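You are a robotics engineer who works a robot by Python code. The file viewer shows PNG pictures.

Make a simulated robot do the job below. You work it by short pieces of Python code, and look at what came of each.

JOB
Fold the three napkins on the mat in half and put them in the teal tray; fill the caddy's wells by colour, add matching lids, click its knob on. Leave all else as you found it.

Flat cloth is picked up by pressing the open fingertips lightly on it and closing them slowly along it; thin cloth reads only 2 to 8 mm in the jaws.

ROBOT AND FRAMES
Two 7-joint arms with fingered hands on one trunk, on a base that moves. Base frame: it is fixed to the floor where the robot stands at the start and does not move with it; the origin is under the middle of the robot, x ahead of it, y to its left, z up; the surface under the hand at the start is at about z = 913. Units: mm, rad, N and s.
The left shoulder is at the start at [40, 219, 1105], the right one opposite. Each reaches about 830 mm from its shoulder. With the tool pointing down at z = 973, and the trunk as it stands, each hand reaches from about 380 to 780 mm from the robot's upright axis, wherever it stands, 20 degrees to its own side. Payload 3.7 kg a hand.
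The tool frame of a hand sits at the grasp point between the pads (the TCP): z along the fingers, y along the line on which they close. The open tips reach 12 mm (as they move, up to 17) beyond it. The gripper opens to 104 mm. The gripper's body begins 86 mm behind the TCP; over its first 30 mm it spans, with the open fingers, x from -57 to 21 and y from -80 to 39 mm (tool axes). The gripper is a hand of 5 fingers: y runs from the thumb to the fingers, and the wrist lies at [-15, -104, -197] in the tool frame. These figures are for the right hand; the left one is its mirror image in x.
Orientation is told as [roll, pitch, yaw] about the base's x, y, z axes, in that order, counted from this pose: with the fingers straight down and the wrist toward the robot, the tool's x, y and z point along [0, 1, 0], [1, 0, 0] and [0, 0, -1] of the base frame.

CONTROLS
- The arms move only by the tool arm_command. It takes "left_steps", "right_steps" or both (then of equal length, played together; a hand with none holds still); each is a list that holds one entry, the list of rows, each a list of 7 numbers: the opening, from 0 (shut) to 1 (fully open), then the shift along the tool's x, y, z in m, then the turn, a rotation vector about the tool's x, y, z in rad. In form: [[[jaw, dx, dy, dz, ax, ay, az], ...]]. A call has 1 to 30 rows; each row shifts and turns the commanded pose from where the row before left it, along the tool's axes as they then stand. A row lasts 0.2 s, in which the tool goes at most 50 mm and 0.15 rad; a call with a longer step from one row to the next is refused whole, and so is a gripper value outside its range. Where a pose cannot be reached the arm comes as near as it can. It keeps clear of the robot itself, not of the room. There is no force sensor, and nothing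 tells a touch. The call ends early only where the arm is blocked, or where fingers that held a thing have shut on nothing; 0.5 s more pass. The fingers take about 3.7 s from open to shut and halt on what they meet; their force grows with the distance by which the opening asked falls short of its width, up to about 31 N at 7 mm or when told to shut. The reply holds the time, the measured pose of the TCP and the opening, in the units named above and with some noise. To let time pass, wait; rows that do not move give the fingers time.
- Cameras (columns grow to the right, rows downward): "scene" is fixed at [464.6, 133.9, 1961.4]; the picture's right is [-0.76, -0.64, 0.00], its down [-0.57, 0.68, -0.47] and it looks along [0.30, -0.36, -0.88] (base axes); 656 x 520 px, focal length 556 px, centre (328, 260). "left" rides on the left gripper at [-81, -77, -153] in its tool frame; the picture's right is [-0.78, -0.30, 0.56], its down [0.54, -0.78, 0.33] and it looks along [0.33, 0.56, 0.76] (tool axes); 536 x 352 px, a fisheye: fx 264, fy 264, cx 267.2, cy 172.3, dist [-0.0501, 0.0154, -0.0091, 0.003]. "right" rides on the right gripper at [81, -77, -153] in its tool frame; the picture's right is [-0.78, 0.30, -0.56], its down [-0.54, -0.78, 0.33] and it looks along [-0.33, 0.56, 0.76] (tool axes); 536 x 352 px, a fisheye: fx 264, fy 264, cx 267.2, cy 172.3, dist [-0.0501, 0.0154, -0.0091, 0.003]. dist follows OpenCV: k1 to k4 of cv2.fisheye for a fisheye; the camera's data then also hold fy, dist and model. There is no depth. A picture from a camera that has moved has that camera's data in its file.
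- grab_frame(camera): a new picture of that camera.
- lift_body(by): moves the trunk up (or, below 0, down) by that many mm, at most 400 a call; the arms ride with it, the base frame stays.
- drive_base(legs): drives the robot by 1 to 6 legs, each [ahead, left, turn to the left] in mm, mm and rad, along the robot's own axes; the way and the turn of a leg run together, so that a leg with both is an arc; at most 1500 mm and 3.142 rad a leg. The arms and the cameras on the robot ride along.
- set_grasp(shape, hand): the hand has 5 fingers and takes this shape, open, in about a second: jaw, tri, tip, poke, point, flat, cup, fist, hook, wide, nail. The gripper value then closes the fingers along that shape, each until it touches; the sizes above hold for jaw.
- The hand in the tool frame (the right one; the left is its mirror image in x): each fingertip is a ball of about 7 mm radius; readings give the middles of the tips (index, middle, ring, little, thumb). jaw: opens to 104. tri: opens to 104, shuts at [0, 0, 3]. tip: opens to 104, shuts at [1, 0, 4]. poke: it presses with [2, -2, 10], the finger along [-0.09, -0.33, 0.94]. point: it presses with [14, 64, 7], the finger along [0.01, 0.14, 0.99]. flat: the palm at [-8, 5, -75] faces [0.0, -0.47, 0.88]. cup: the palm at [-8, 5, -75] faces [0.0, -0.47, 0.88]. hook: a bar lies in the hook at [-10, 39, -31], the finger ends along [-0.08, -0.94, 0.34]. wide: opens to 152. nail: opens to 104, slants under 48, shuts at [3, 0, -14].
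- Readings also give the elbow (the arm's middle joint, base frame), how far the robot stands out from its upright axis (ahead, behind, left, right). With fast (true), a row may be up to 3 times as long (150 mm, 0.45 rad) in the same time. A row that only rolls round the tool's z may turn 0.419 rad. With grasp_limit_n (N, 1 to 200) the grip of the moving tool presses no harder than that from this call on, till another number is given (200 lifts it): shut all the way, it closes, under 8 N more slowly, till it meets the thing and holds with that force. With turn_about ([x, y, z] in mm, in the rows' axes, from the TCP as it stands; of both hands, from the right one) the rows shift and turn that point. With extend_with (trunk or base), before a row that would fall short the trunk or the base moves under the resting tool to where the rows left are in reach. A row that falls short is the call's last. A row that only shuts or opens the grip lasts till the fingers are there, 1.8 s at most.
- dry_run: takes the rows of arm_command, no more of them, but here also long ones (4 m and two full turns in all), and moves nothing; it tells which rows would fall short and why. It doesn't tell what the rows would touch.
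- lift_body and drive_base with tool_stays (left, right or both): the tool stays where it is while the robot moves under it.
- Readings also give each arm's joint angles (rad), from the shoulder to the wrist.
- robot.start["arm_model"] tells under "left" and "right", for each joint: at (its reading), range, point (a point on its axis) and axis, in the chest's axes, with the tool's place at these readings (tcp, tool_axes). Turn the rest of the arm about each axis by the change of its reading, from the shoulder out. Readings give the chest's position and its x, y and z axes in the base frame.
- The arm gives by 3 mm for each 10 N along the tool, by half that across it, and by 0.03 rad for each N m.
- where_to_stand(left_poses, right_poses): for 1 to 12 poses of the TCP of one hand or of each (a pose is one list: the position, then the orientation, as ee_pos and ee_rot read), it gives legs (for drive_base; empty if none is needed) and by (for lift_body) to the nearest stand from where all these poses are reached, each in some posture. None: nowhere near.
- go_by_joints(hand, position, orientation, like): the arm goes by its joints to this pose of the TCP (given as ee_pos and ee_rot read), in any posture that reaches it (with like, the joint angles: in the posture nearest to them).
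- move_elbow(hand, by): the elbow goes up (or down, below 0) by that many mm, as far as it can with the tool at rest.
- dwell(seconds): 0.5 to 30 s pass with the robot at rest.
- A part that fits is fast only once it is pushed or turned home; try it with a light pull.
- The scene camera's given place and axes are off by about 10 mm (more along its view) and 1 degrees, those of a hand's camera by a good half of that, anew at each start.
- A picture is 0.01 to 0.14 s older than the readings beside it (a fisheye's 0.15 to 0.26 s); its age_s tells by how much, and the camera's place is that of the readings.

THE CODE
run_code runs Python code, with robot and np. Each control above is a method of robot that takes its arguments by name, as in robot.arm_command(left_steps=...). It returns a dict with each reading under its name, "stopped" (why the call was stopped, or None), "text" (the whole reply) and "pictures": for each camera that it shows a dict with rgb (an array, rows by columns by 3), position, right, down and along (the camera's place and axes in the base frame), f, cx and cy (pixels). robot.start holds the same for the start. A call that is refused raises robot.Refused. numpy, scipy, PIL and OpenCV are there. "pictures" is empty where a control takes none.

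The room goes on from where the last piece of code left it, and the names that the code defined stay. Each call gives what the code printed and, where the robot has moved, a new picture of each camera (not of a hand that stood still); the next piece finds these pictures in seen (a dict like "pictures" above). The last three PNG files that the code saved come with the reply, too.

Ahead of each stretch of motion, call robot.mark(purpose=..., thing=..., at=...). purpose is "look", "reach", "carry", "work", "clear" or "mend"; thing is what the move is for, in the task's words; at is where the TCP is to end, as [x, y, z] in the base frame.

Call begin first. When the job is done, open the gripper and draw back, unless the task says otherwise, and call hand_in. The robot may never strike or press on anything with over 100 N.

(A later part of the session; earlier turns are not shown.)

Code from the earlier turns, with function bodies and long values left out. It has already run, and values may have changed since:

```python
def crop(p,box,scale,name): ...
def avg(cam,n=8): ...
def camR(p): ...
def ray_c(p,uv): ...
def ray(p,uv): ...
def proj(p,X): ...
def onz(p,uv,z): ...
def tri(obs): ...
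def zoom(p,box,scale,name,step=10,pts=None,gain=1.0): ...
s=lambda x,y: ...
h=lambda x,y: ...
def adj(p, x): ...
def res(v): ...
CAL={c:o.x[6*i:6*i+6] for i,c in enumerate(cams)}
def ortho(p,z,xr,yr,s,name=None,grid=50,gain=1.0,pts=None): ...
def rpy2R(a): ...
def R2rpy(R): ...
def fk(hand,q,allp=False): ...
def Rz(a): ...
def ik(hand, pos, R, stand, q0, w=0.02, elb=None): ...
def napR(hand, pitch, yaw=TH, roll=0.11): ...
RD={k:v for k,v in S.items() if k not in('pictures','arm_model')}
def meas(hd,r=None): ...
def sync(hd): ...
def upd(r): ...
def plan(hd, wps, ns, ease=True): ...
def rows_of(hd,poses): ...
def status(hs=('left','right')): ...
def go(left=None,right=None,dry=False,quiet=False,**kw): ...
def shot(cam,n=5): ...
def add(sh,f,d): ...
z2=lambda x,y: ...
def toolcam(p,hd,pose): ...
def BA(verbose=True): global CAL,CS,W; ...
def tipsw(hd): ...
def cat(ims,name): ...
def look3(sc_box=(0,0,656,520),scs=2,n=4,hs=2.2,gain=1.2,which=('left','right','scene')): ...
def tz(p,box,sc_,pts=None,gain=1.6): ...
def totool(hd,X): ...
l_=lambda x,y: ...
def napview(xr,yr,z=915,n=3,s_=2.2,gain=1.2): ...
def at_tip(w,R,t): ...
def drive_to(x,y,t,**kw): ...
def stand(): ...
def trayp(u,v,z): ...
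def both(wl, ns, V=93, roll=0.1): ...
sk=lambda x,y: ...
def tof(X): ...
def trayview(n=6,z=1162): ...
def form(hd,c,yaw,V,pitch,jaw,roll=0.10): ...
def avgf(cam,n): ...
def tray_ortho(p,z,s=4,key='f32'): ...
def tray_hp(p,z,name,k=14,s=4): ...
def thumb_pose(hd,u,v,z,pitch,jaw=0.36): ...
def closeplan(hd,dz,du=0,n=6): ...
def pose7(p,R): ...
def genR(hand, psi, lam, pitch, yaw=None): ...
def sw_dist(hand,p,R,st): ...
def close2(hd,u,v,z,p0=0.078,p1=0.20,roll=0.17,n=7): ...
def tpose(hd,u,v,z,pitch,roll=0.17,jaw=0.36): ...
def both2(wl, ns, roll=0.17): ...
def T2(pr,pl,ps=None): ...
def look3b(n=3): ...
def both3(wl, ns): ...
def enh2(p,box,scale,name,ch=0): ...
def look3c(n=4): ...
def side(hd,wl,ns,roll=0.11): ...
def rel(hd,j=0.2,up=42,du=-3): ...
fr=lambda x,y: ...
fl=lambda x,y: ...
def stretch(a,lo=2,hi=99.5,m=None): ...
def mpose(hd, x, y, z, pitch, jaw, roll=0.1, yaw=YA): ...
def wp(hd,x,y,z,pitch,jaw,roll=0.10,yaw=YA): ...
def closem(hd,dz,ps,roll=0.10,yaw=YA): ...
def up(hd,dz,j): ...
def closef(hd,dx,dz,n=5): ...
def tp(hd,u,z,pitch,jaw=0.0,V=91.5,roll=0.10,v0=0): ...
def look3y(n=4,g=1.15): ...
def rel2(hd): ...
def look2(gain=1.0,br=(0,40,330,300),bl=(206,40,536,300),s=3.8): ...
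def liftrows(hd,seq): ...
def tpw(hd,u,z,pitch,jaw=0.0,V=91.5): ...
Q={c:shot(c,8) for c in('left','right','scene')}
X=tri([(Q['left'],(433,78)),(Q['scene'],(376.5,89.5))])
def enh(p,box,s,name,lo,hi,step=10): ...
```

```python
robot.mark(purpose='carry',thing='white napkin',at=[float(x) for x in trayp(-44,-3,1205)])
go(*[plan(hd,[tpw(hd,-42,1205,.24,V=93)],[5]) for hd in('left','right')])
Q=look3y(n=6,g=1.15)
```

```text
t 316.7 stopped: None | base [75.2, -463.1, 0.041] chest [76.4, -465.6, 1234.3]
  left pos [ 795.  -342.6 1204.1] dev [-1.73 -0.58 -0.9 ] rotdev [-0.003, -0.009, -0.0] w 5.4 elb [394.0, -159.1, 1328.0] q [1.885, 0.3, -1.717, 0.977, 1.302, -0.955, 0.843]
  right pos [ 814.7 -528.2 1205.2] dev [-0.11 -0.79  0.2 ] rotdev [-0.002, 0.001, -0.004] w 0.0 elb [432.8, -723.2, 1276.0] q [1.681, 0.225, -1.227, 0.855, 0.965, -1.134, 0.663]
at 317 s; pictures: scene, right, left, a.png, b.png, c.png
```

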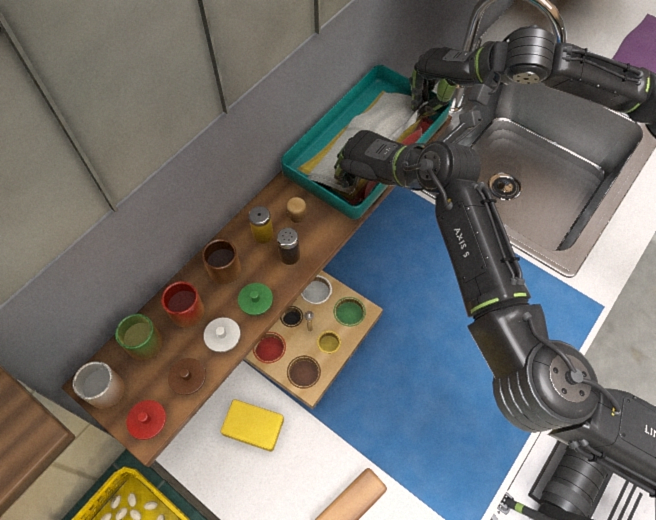

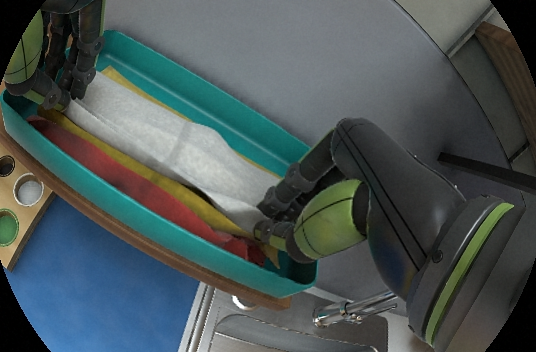

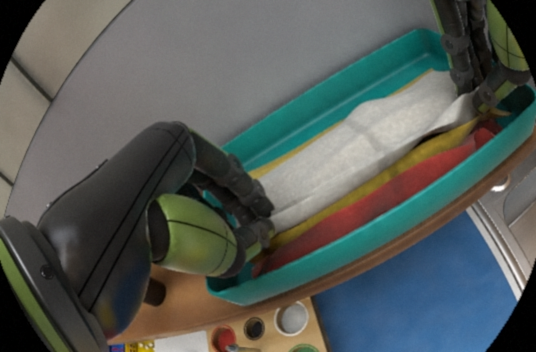

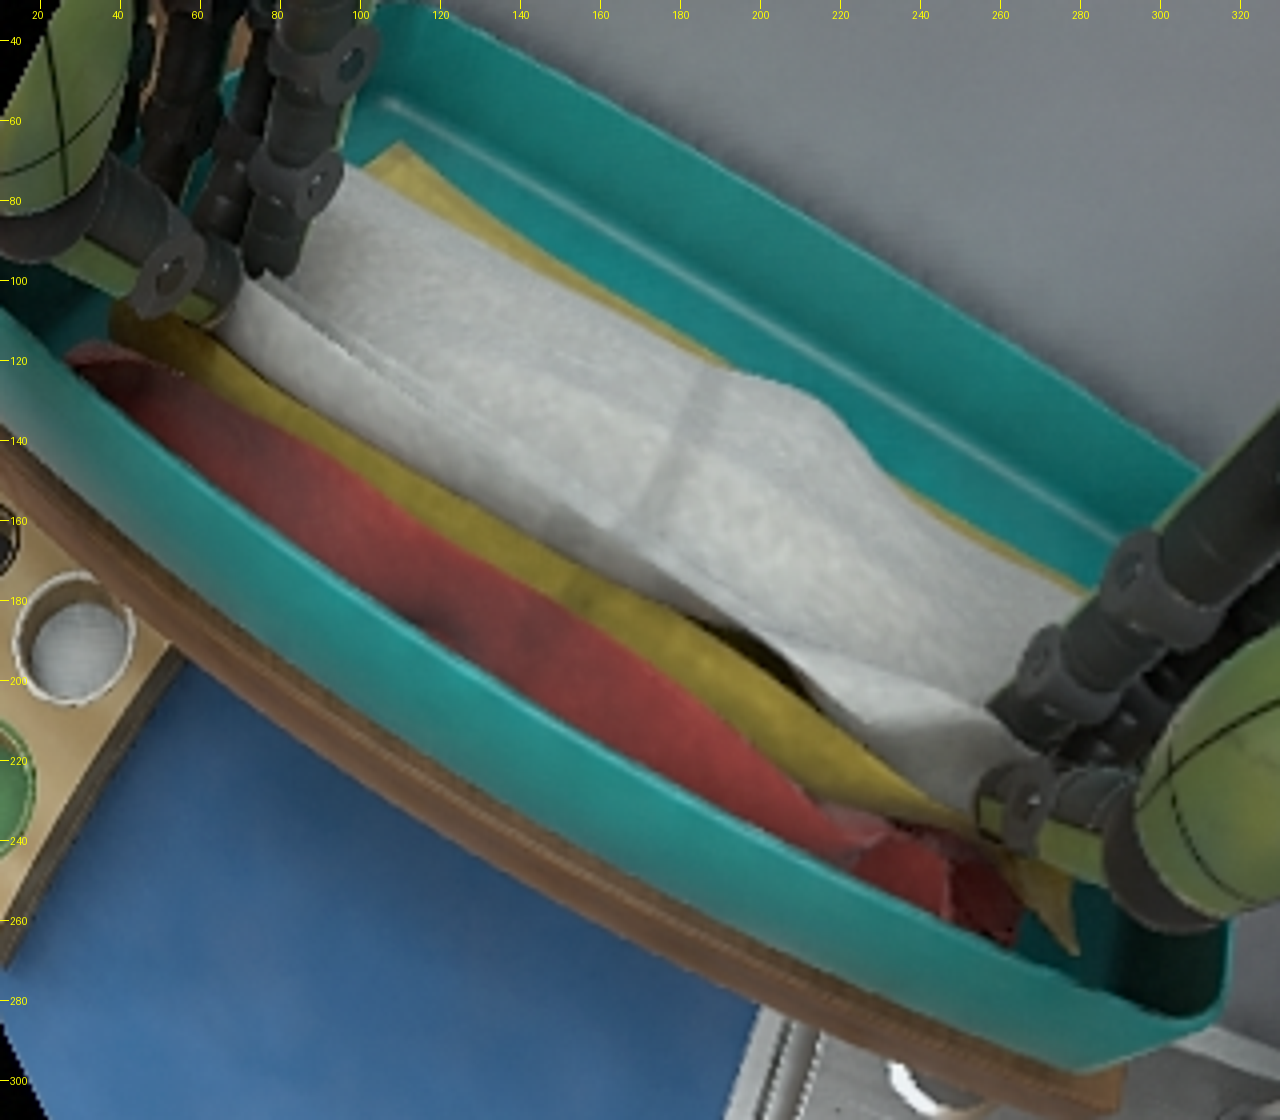

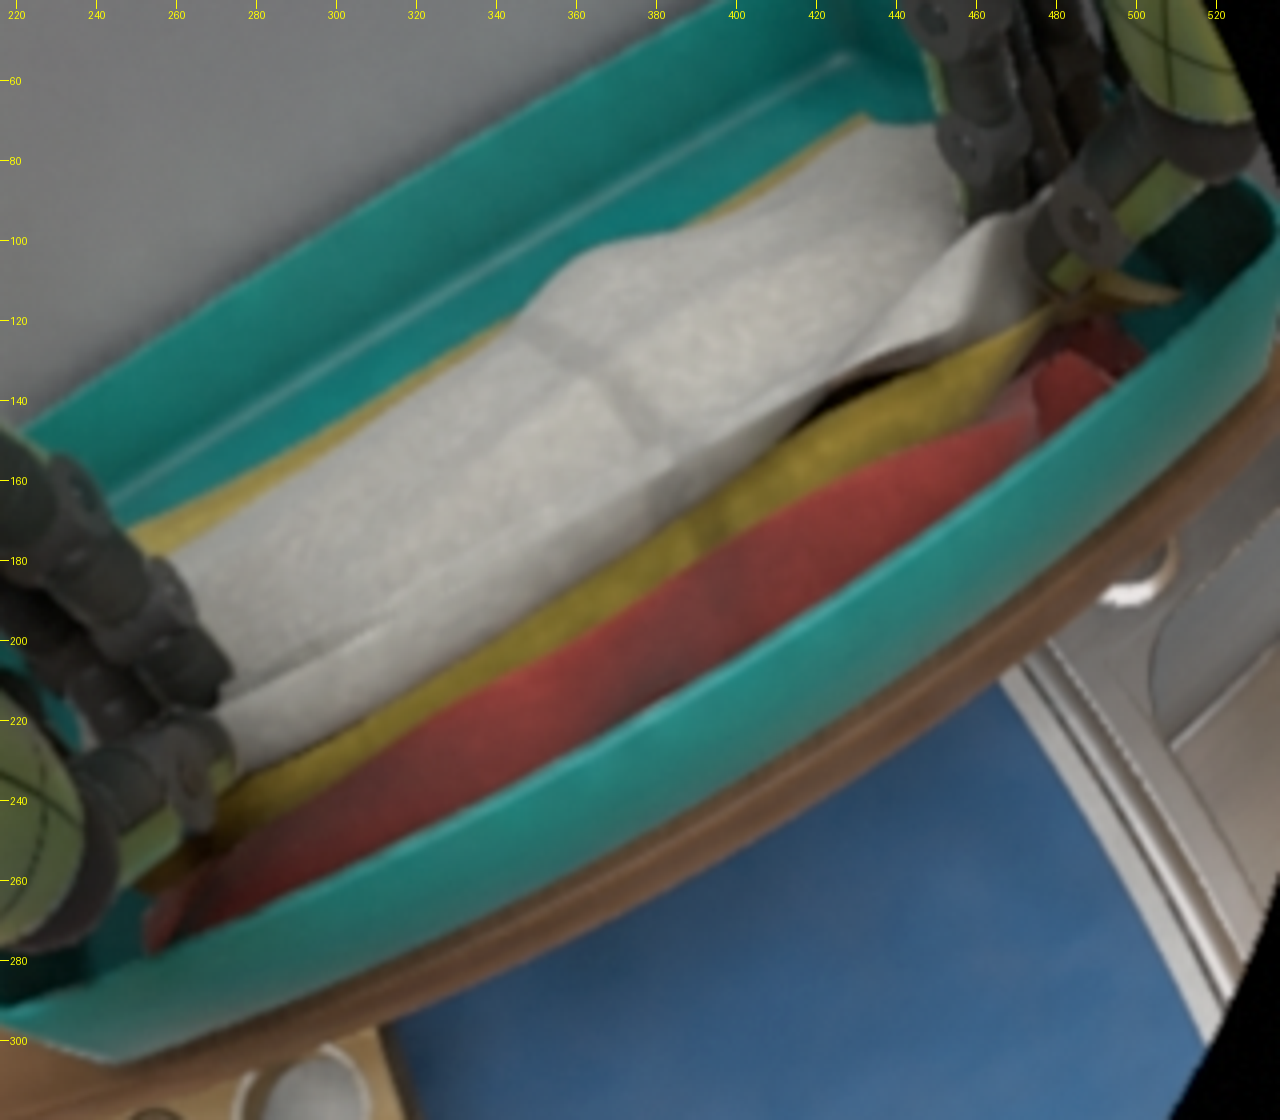

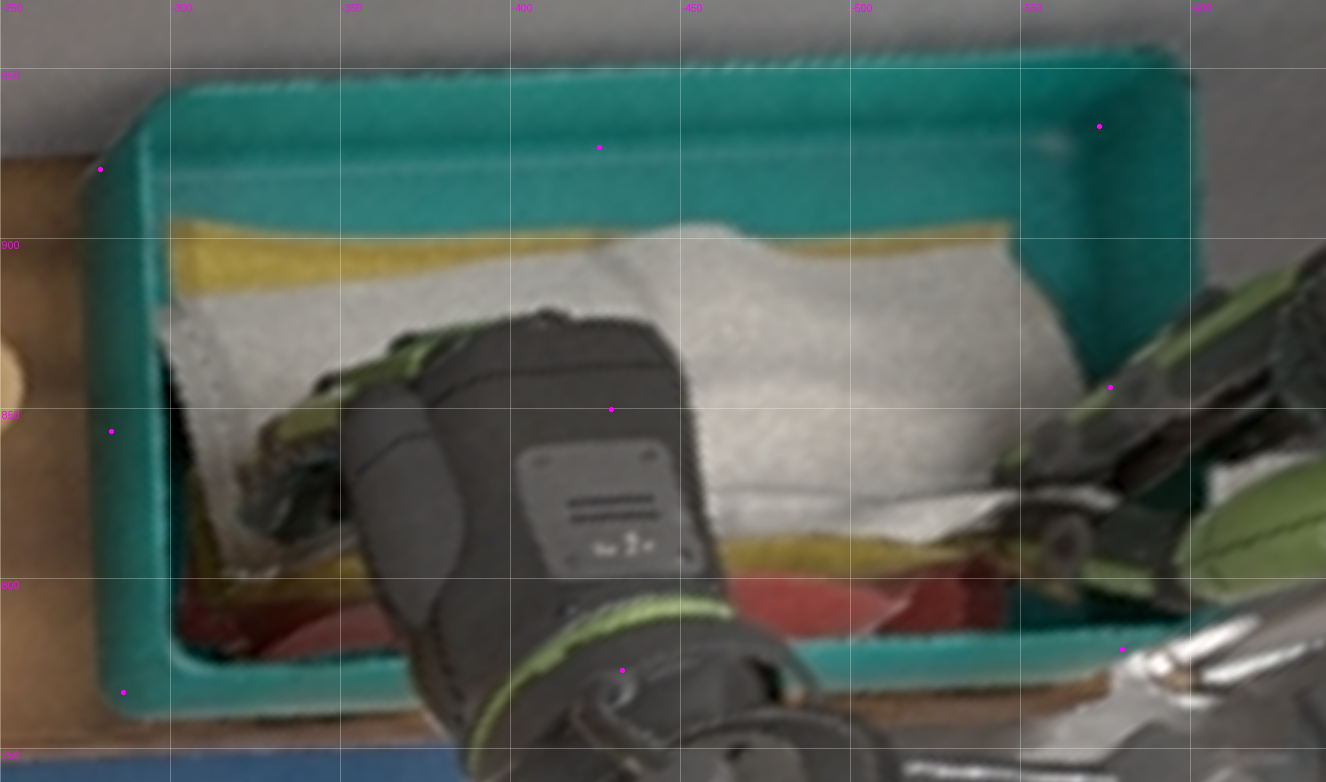

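```python
Q={c:shot(c,8) for c in('left','right','scene')}
enh(Q['right'],(70,60,290,240),5.6,'a.png',90,195); enh(Q['left'],(250,60,490,240),5.4,'b.png',90,195); zoom(Q['scene'],(290,80,450,210),8,'c.png',gain=1.4,step=10)
```

```text
at 317 s; pictures: a.png, b.png, c.png
```

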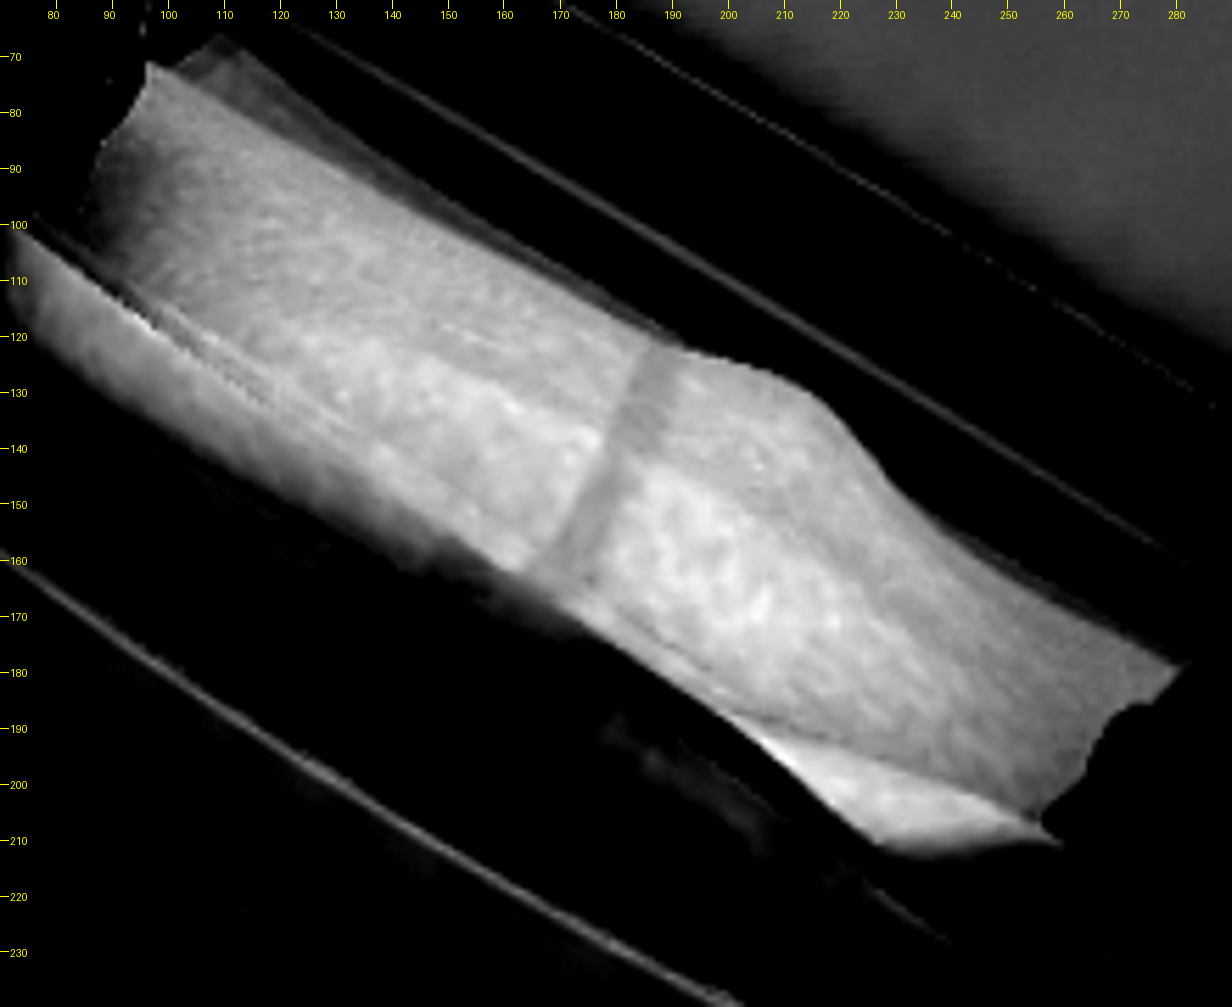

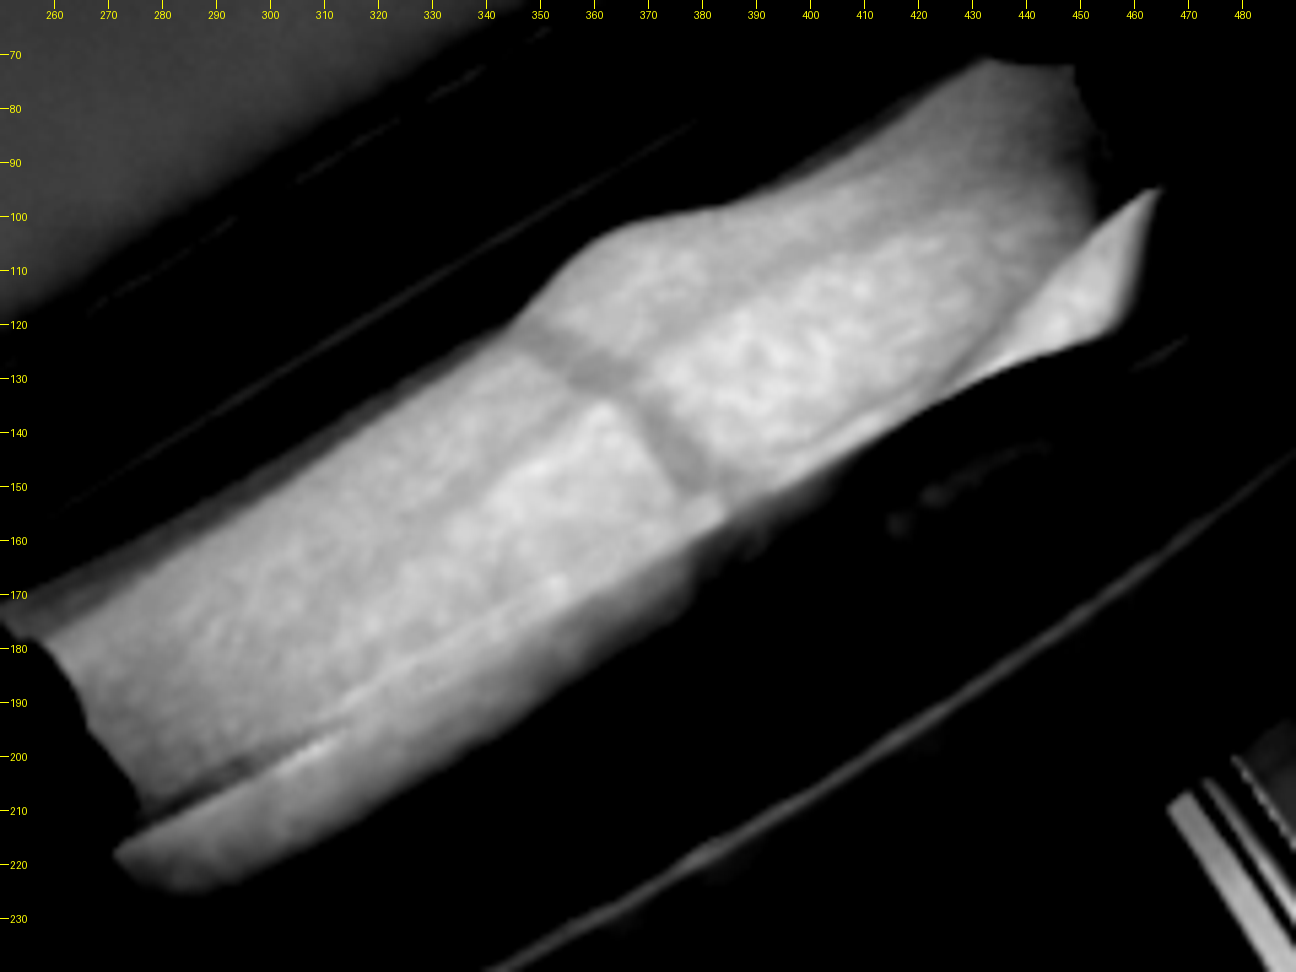

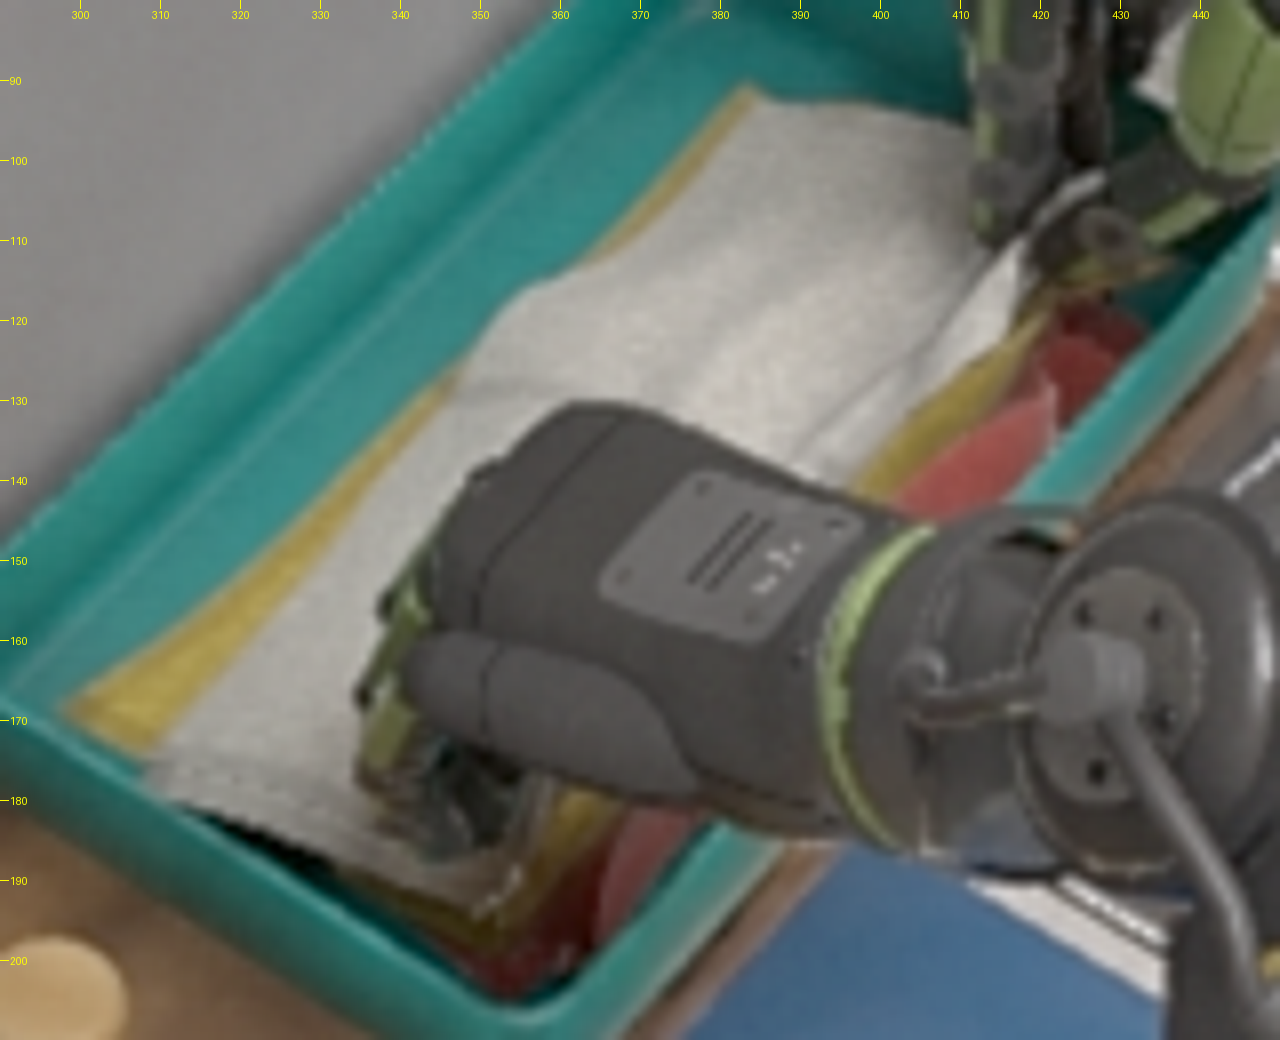

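```python
for nm,a,b,c in [('fold',(165,165),(381,157),None),('mid',(172,158),(378,149),None),('step',(182,142),(367,135),None),('edge',(189,122),(346,122),(346.5,127.5)),('belly',(152,165),(383,168),None)]:
    X=T2(a,b,c); print(nm,np.round(tof(X[0]),1),np.round(X[1],1).tolist())
X=tri([(Q['left'],(433,71)),(Q['scene'],(385,92.5))]); print('corner R',np.round(tof(X[0]),1),X[1])
for px in [(309.5,174),(307.5,178),(351,194),(298,168)]: print(px,[np.round(tof(onz(Q['scene'],px,z)),0) for z in (1168,1190)])
```

```text
fold [ -18.9   -8.7 1166.9] [[-0.2, 0.5], [-0.3, -0.5]]
mid [  -9.6  -10.7 1167.8] [[-0.6, 1.1], [-0.7, -1.1]]
step [  11.   -10.4 1169.3] [[-0.9, 1.7], [-1.1, -1.7]]
edge [  51.2   -3.7 1161.4] [[-0.1, 0.9], [-0.7, -1.7], [0.1, 0.7]]
belly [ -40.7   -2.1 1183.5] [[-1.2, 2.2], [-1.3, -2.3]]
corner R [  46.6 -122.1 1160.7] [array([-0. ,  0.1]), array([ 0. , -0.1])]
(309.5, 174) [array([  37.,  125., 1168.]), array([  26.,  138., 1190.])]
(307.5, 178) [array([  34.,  134., 1168.]), array([  23.,  146., 1190.])]
(351, 194) [array([ -46.,  115., 1168.]), array([ -54.,  128., 1190.])]
(298, 168) [array([  61.,  127., 1168.]), array([  49.,  140., 1190.])]
at 317 s; pictures: none, as the robot has not moved
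```

```python
robot.mark(purpose='clear',thing='white napkin',at=[float(x) for x in trayp(-50,-3,1250)])
go(rel2('left'),rel2('right'))
Q=look3y(n=6,g=1.1)
```

```text
t 319.0 stopped: None | base [75.2, -463.1, 0.041] chest [76.3, -465.7, 1234.3]
  left pos [ 789.1 -343.  1249.8] dev [-1.64 -0.72 -0.2 ] rotdev [-0.003, -0.008, -0.0] w 19.8 elb [388.9, -165.8, 1345.9] q [1.941, 0.276, -1.663, 0.918, 1.347, -1.031, 0.768]
  right pos [ 808.4 -528.7 1250. ] dev [-0.42 -1.03 -0.  ] rotdev [-0.002, 0.001, -0.004] w 20.8 elb [429.1, -714.1, 1300.0] q [1.756, 0.194, -1.19, 0.794, 0.993, -1.196, 0.609]
at 319 s; pictures: scene, right, left, a.png, b.png, c.png
```

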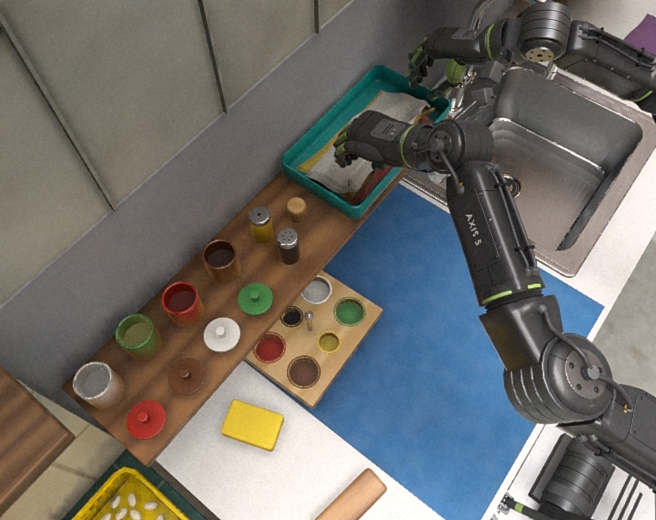

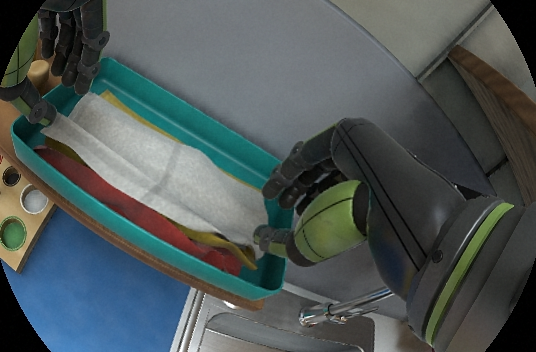

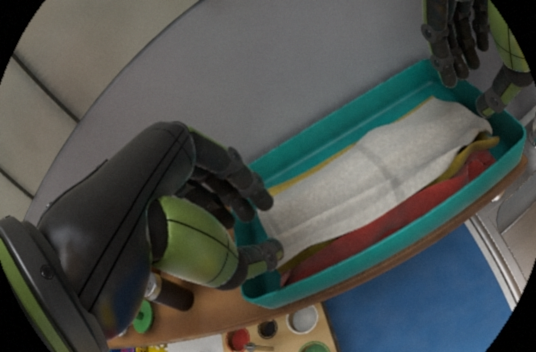

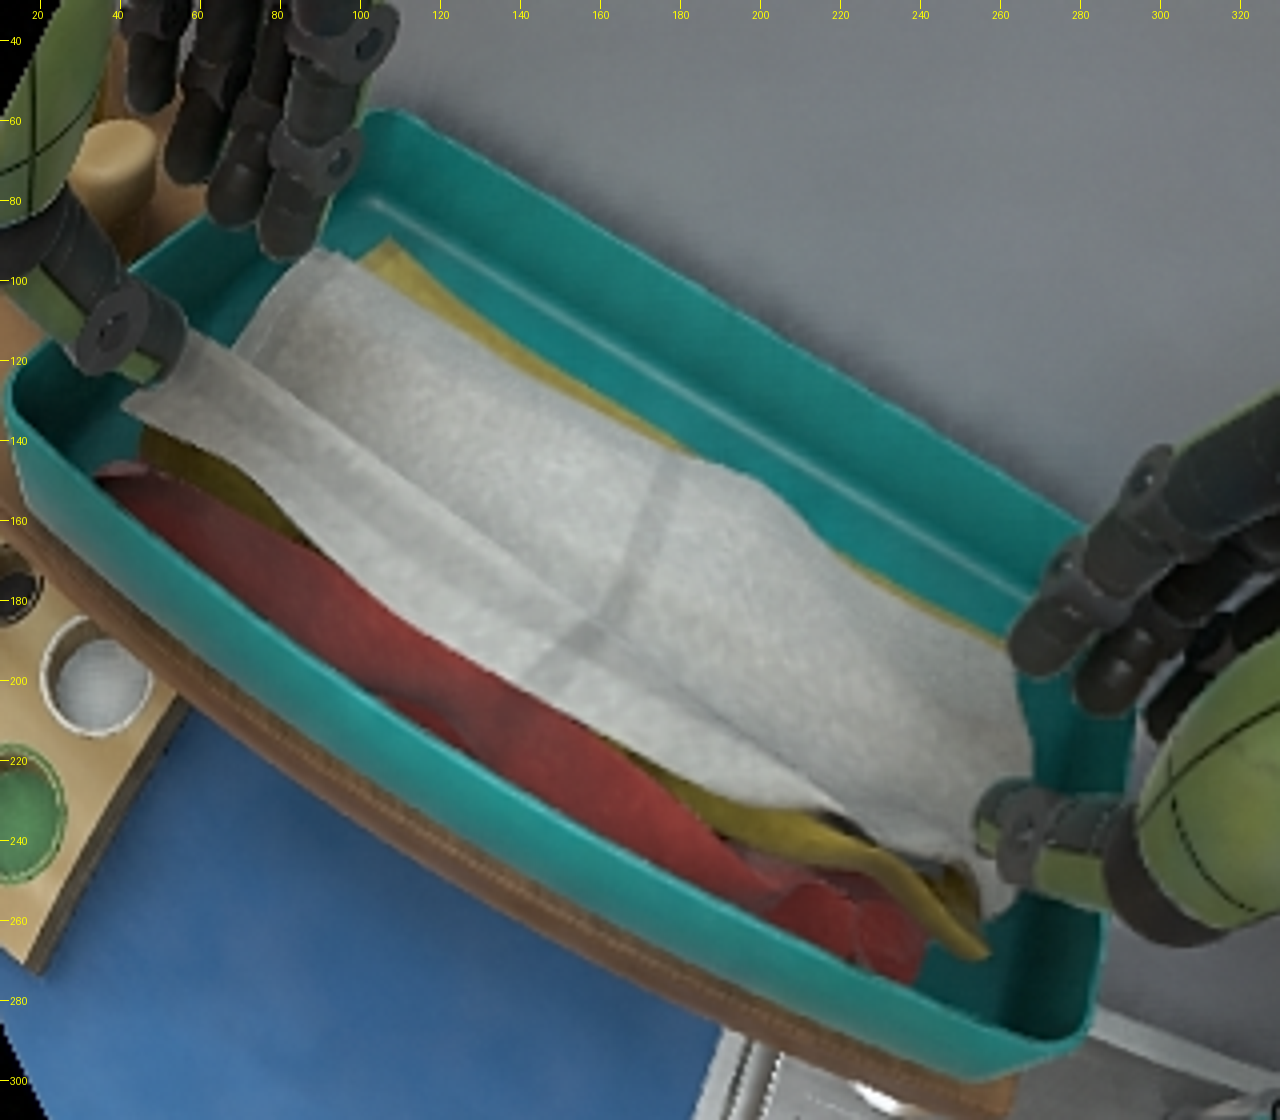

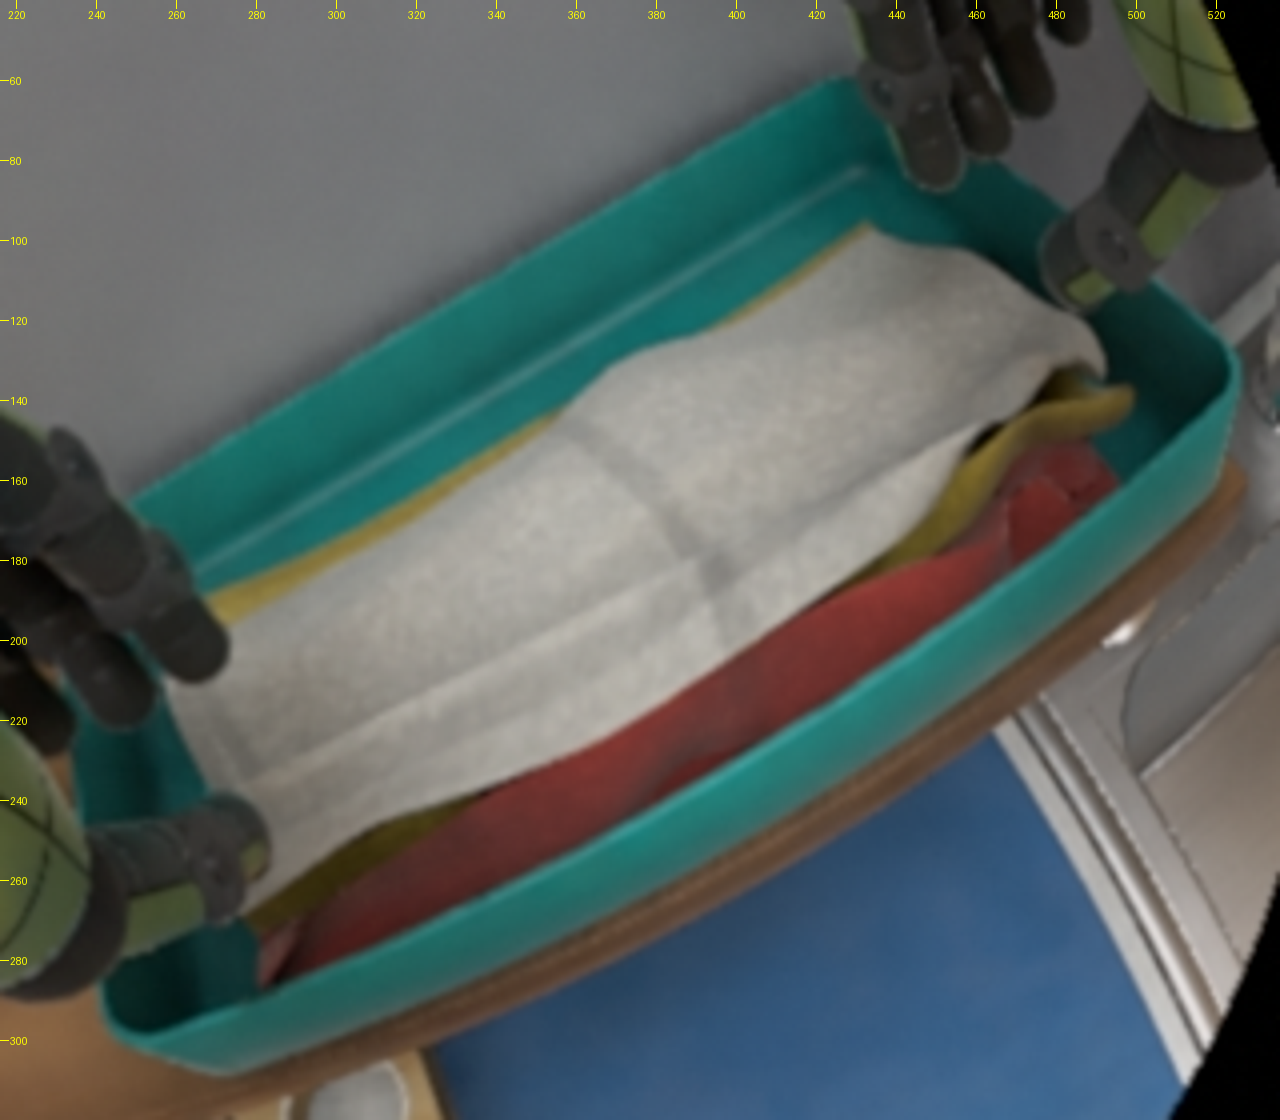

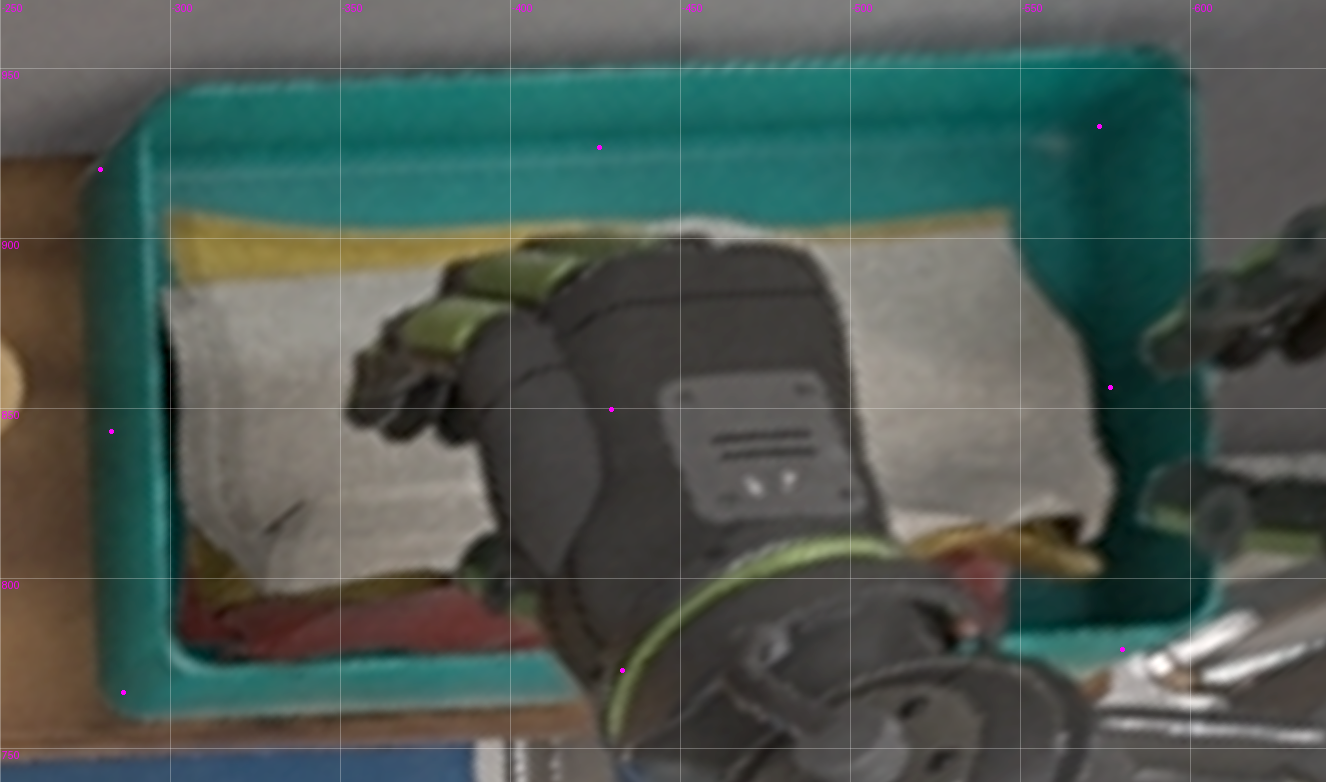

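```python
zoom(Q['scene'],(290,80,450,210),8,'c.png',gain=1.4,step=10)
zoom(Q['right'],(10,70,130,180),9,'a.png',gain=1.6,step=10)
zoom(Q['left'],(400,80,530,190),9,'b.png',gain=1.6,step=10)
for nm,a,b,c in [('crease',(157,188),(394,183),None),('fold',(145,200),(399,201),None),('edge',(177,146),(357,143),None)]:
    X=T2(a,b,c); print(nm,np.round(tof(X[0]),1),np.round(X[1],1).tolist())
```

```text
crease [ -30.5  -11.  1180.5] [[-1.0, 1.7], [-0.9, -1.8]]
fold [ -46.5   -6.6 1176.4] [[-1.2, 2.1], [-1.1, -2.3]]
edge [  40.1   -4.  1173.7] [[0.4, -1.0], [0.7, 0.9]]
at 319 s; pictures: c.png, a.png, b.png
```

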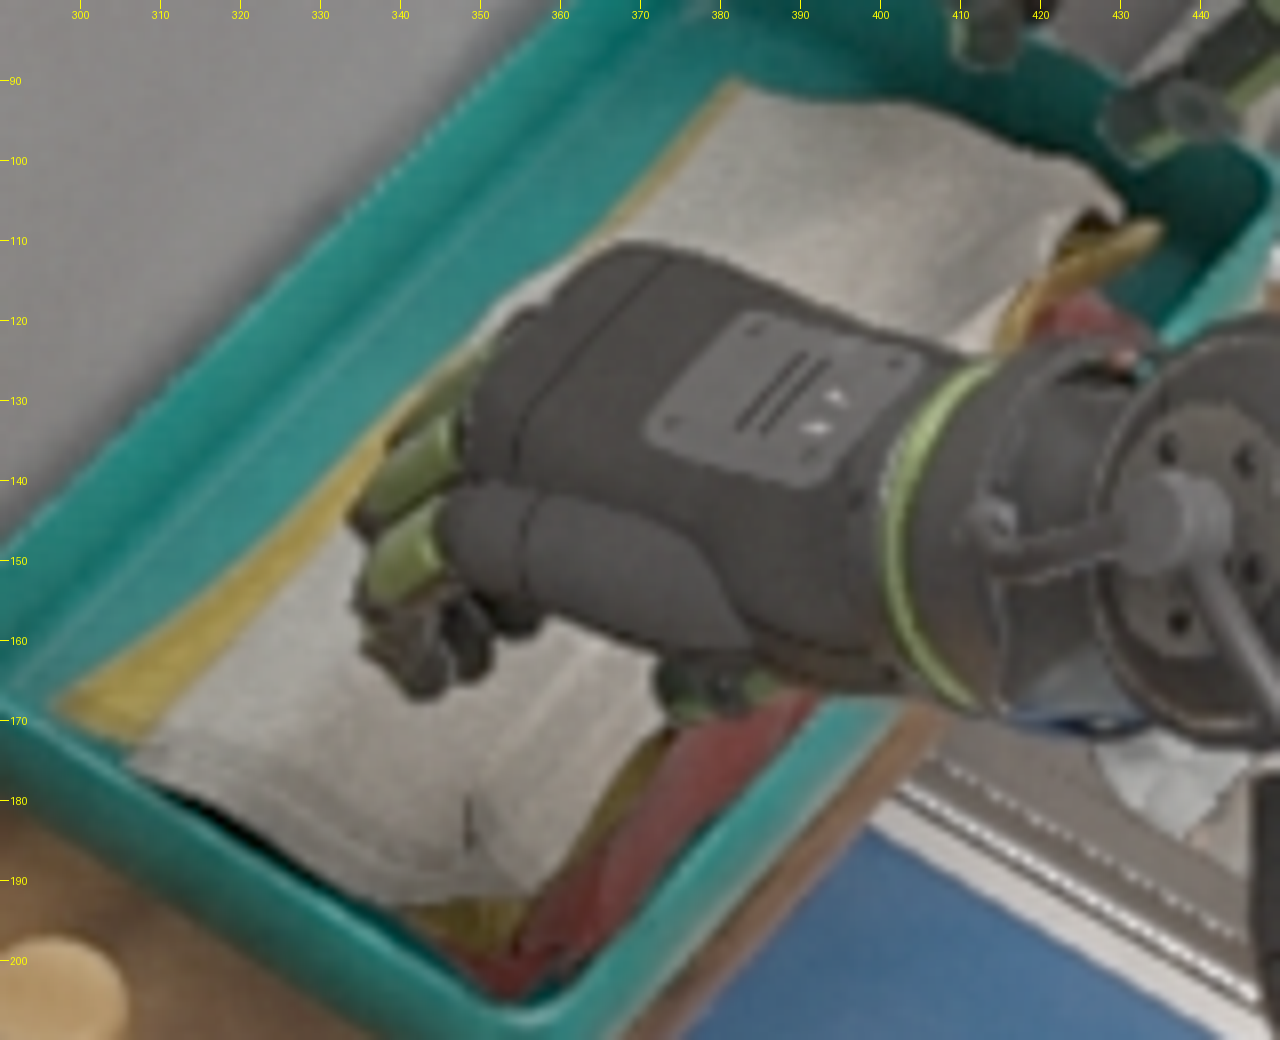

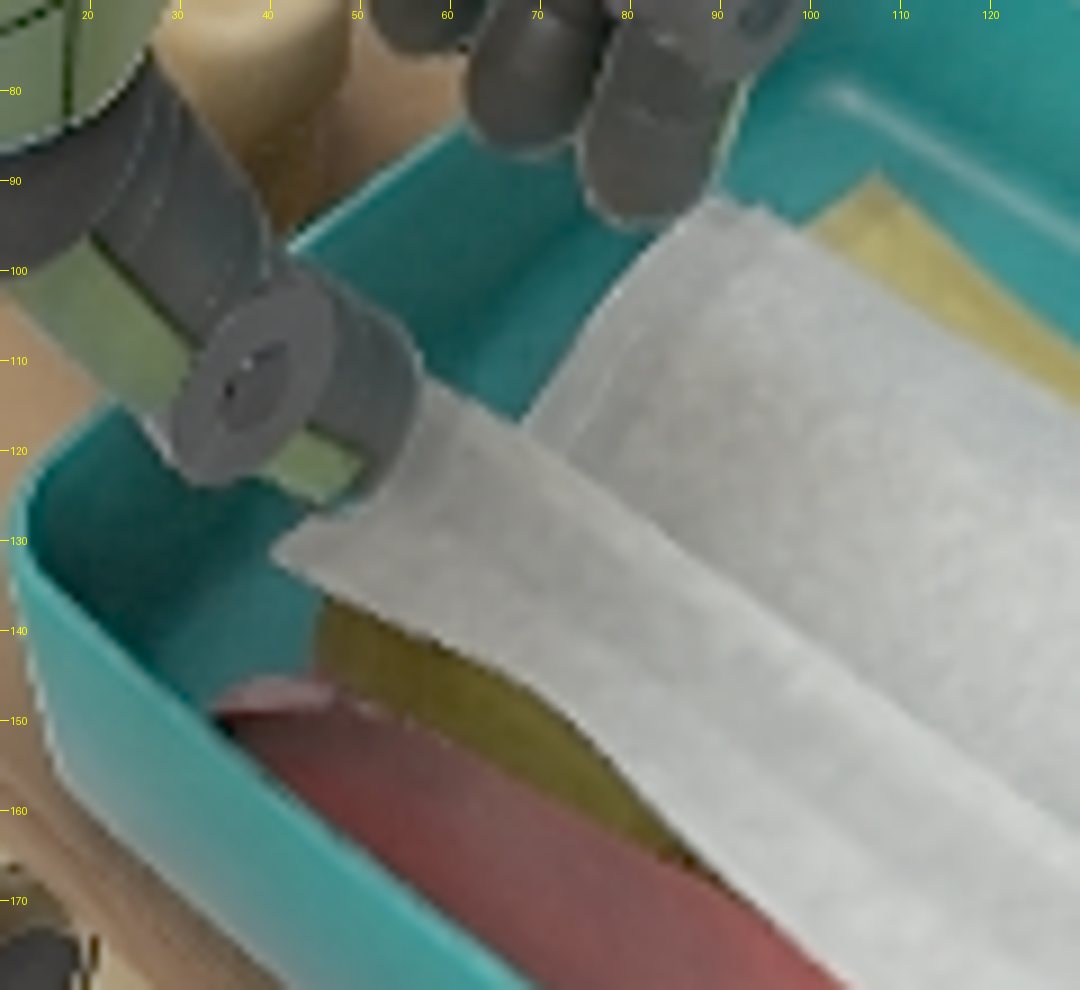

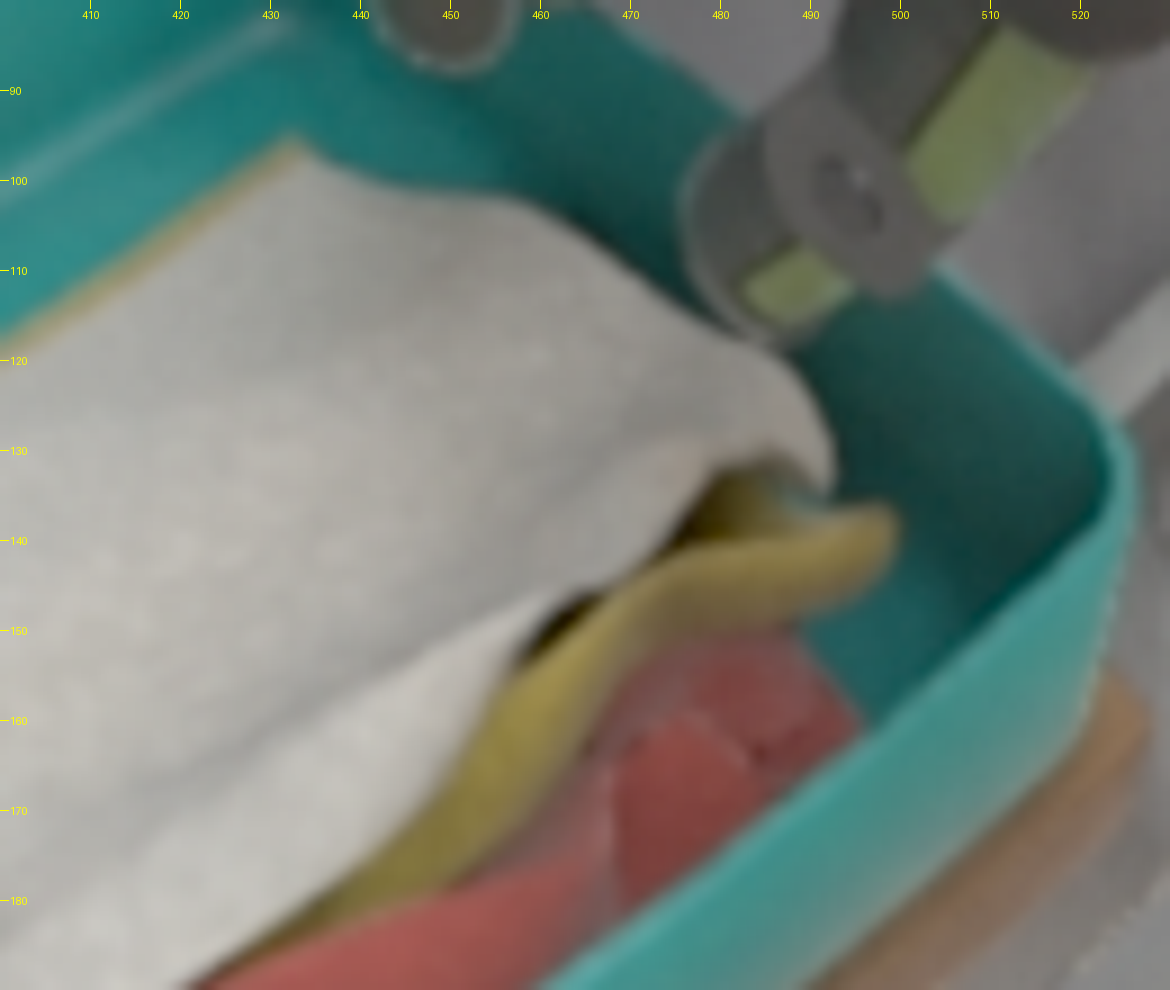

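```python
for k,v in RD.items():
    if k not in('pictures','text'): print(k,':',str(v)[:200])
S=shot('scene',10)
zoom(S,(60,190,330,450),4.6,'a.png',gain=1.3,step=20)
zoom(S,(230,260,400,420),7,'b.png',gain=1.2,step=10)
zoom(S,(0,0,656,520),1.8,'c.png',gain=1.2,step=50)
print(CAL)
```

```text
stopped : None
time_s : 319.0
left_ee_pos : [789.1, -343.0, 1249.8]
left_ee_rot : [-0.103, -0.248, 0.044]
left_gripper_width : 19.8
left_shape : jaw
left_fingertips : [[-6.0, 16.4, 3.9], [10.5, 16.6, 4.6], [27.8, 18.3, 0.9], [41.7, 18.8, -12.0], [-0.2, -17.8, 3.6]]
left_joint angles : [1.941, 0.276, -1.663, 0.918, 1.347, -1.031, 0.768]
left_elbow : [388.9, -165.8, 1345.9]
right_ee_pos : [808.4, -528.7, 1250.0]
right_ee_rot : [0.098, -0.239, 0.04]
right_gripper_width : 20.8
right_shape : jaw
right_fingertips : [[5.1, 17.5, 3.8], [-10.4, 17.4, 3.3], [-28.4, 16.9, 1.0], [-43.2, 20.6, -11.9], [-0.5, -19.2, 2.7]]
right_joint angles : [1.756, 0.194, -1.19, 0.794, 0.993, -1.196, 0.609]
right_elbow : [429.1, -714.1, 1300.0]
trunk travel left (down, up) : [-471.0, 0.0]
robot x, y, heading : [75.2, -463.1, 0.041]
stands out : [780.0, 280.0, 360.0, 340.0]
chest position : [76.3, -465.7, 1234.3]
chest axes : [[0.9992, 0.0405, -0.0042], [-0.0405, 0.9992, -0.0001], [0.0042, 0.0003, 1.0]]
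left joints allow a turn about the tool's z of : [0.873, -0.698]
right joints allow a turn about the tool's z of : [0.698, -0.698]
stopped in row 2 (right hand) : the held thing left the tool; the commanded pose is now the measured one
stopped in row 3 (right hand) : the held thing left the tool; the commanded pose is now the measured one
taken : 
stopped in row 2 (left hand) : the held thing left the tool; the commanded pose is now the measured one
{'scene': array([  0.01,   0.01,   0.  , -11.48,  -0.06,  17.29]), 'left': array([ 0.01, -0.  ,  0.  ,  4.06, -1.04,  8.22]), 'right': array([-0.  ,  0.01,  0.  , -4.07,  4.38, -9.11])}
at 319 s; pictures: a.png, b.png, c.png
```

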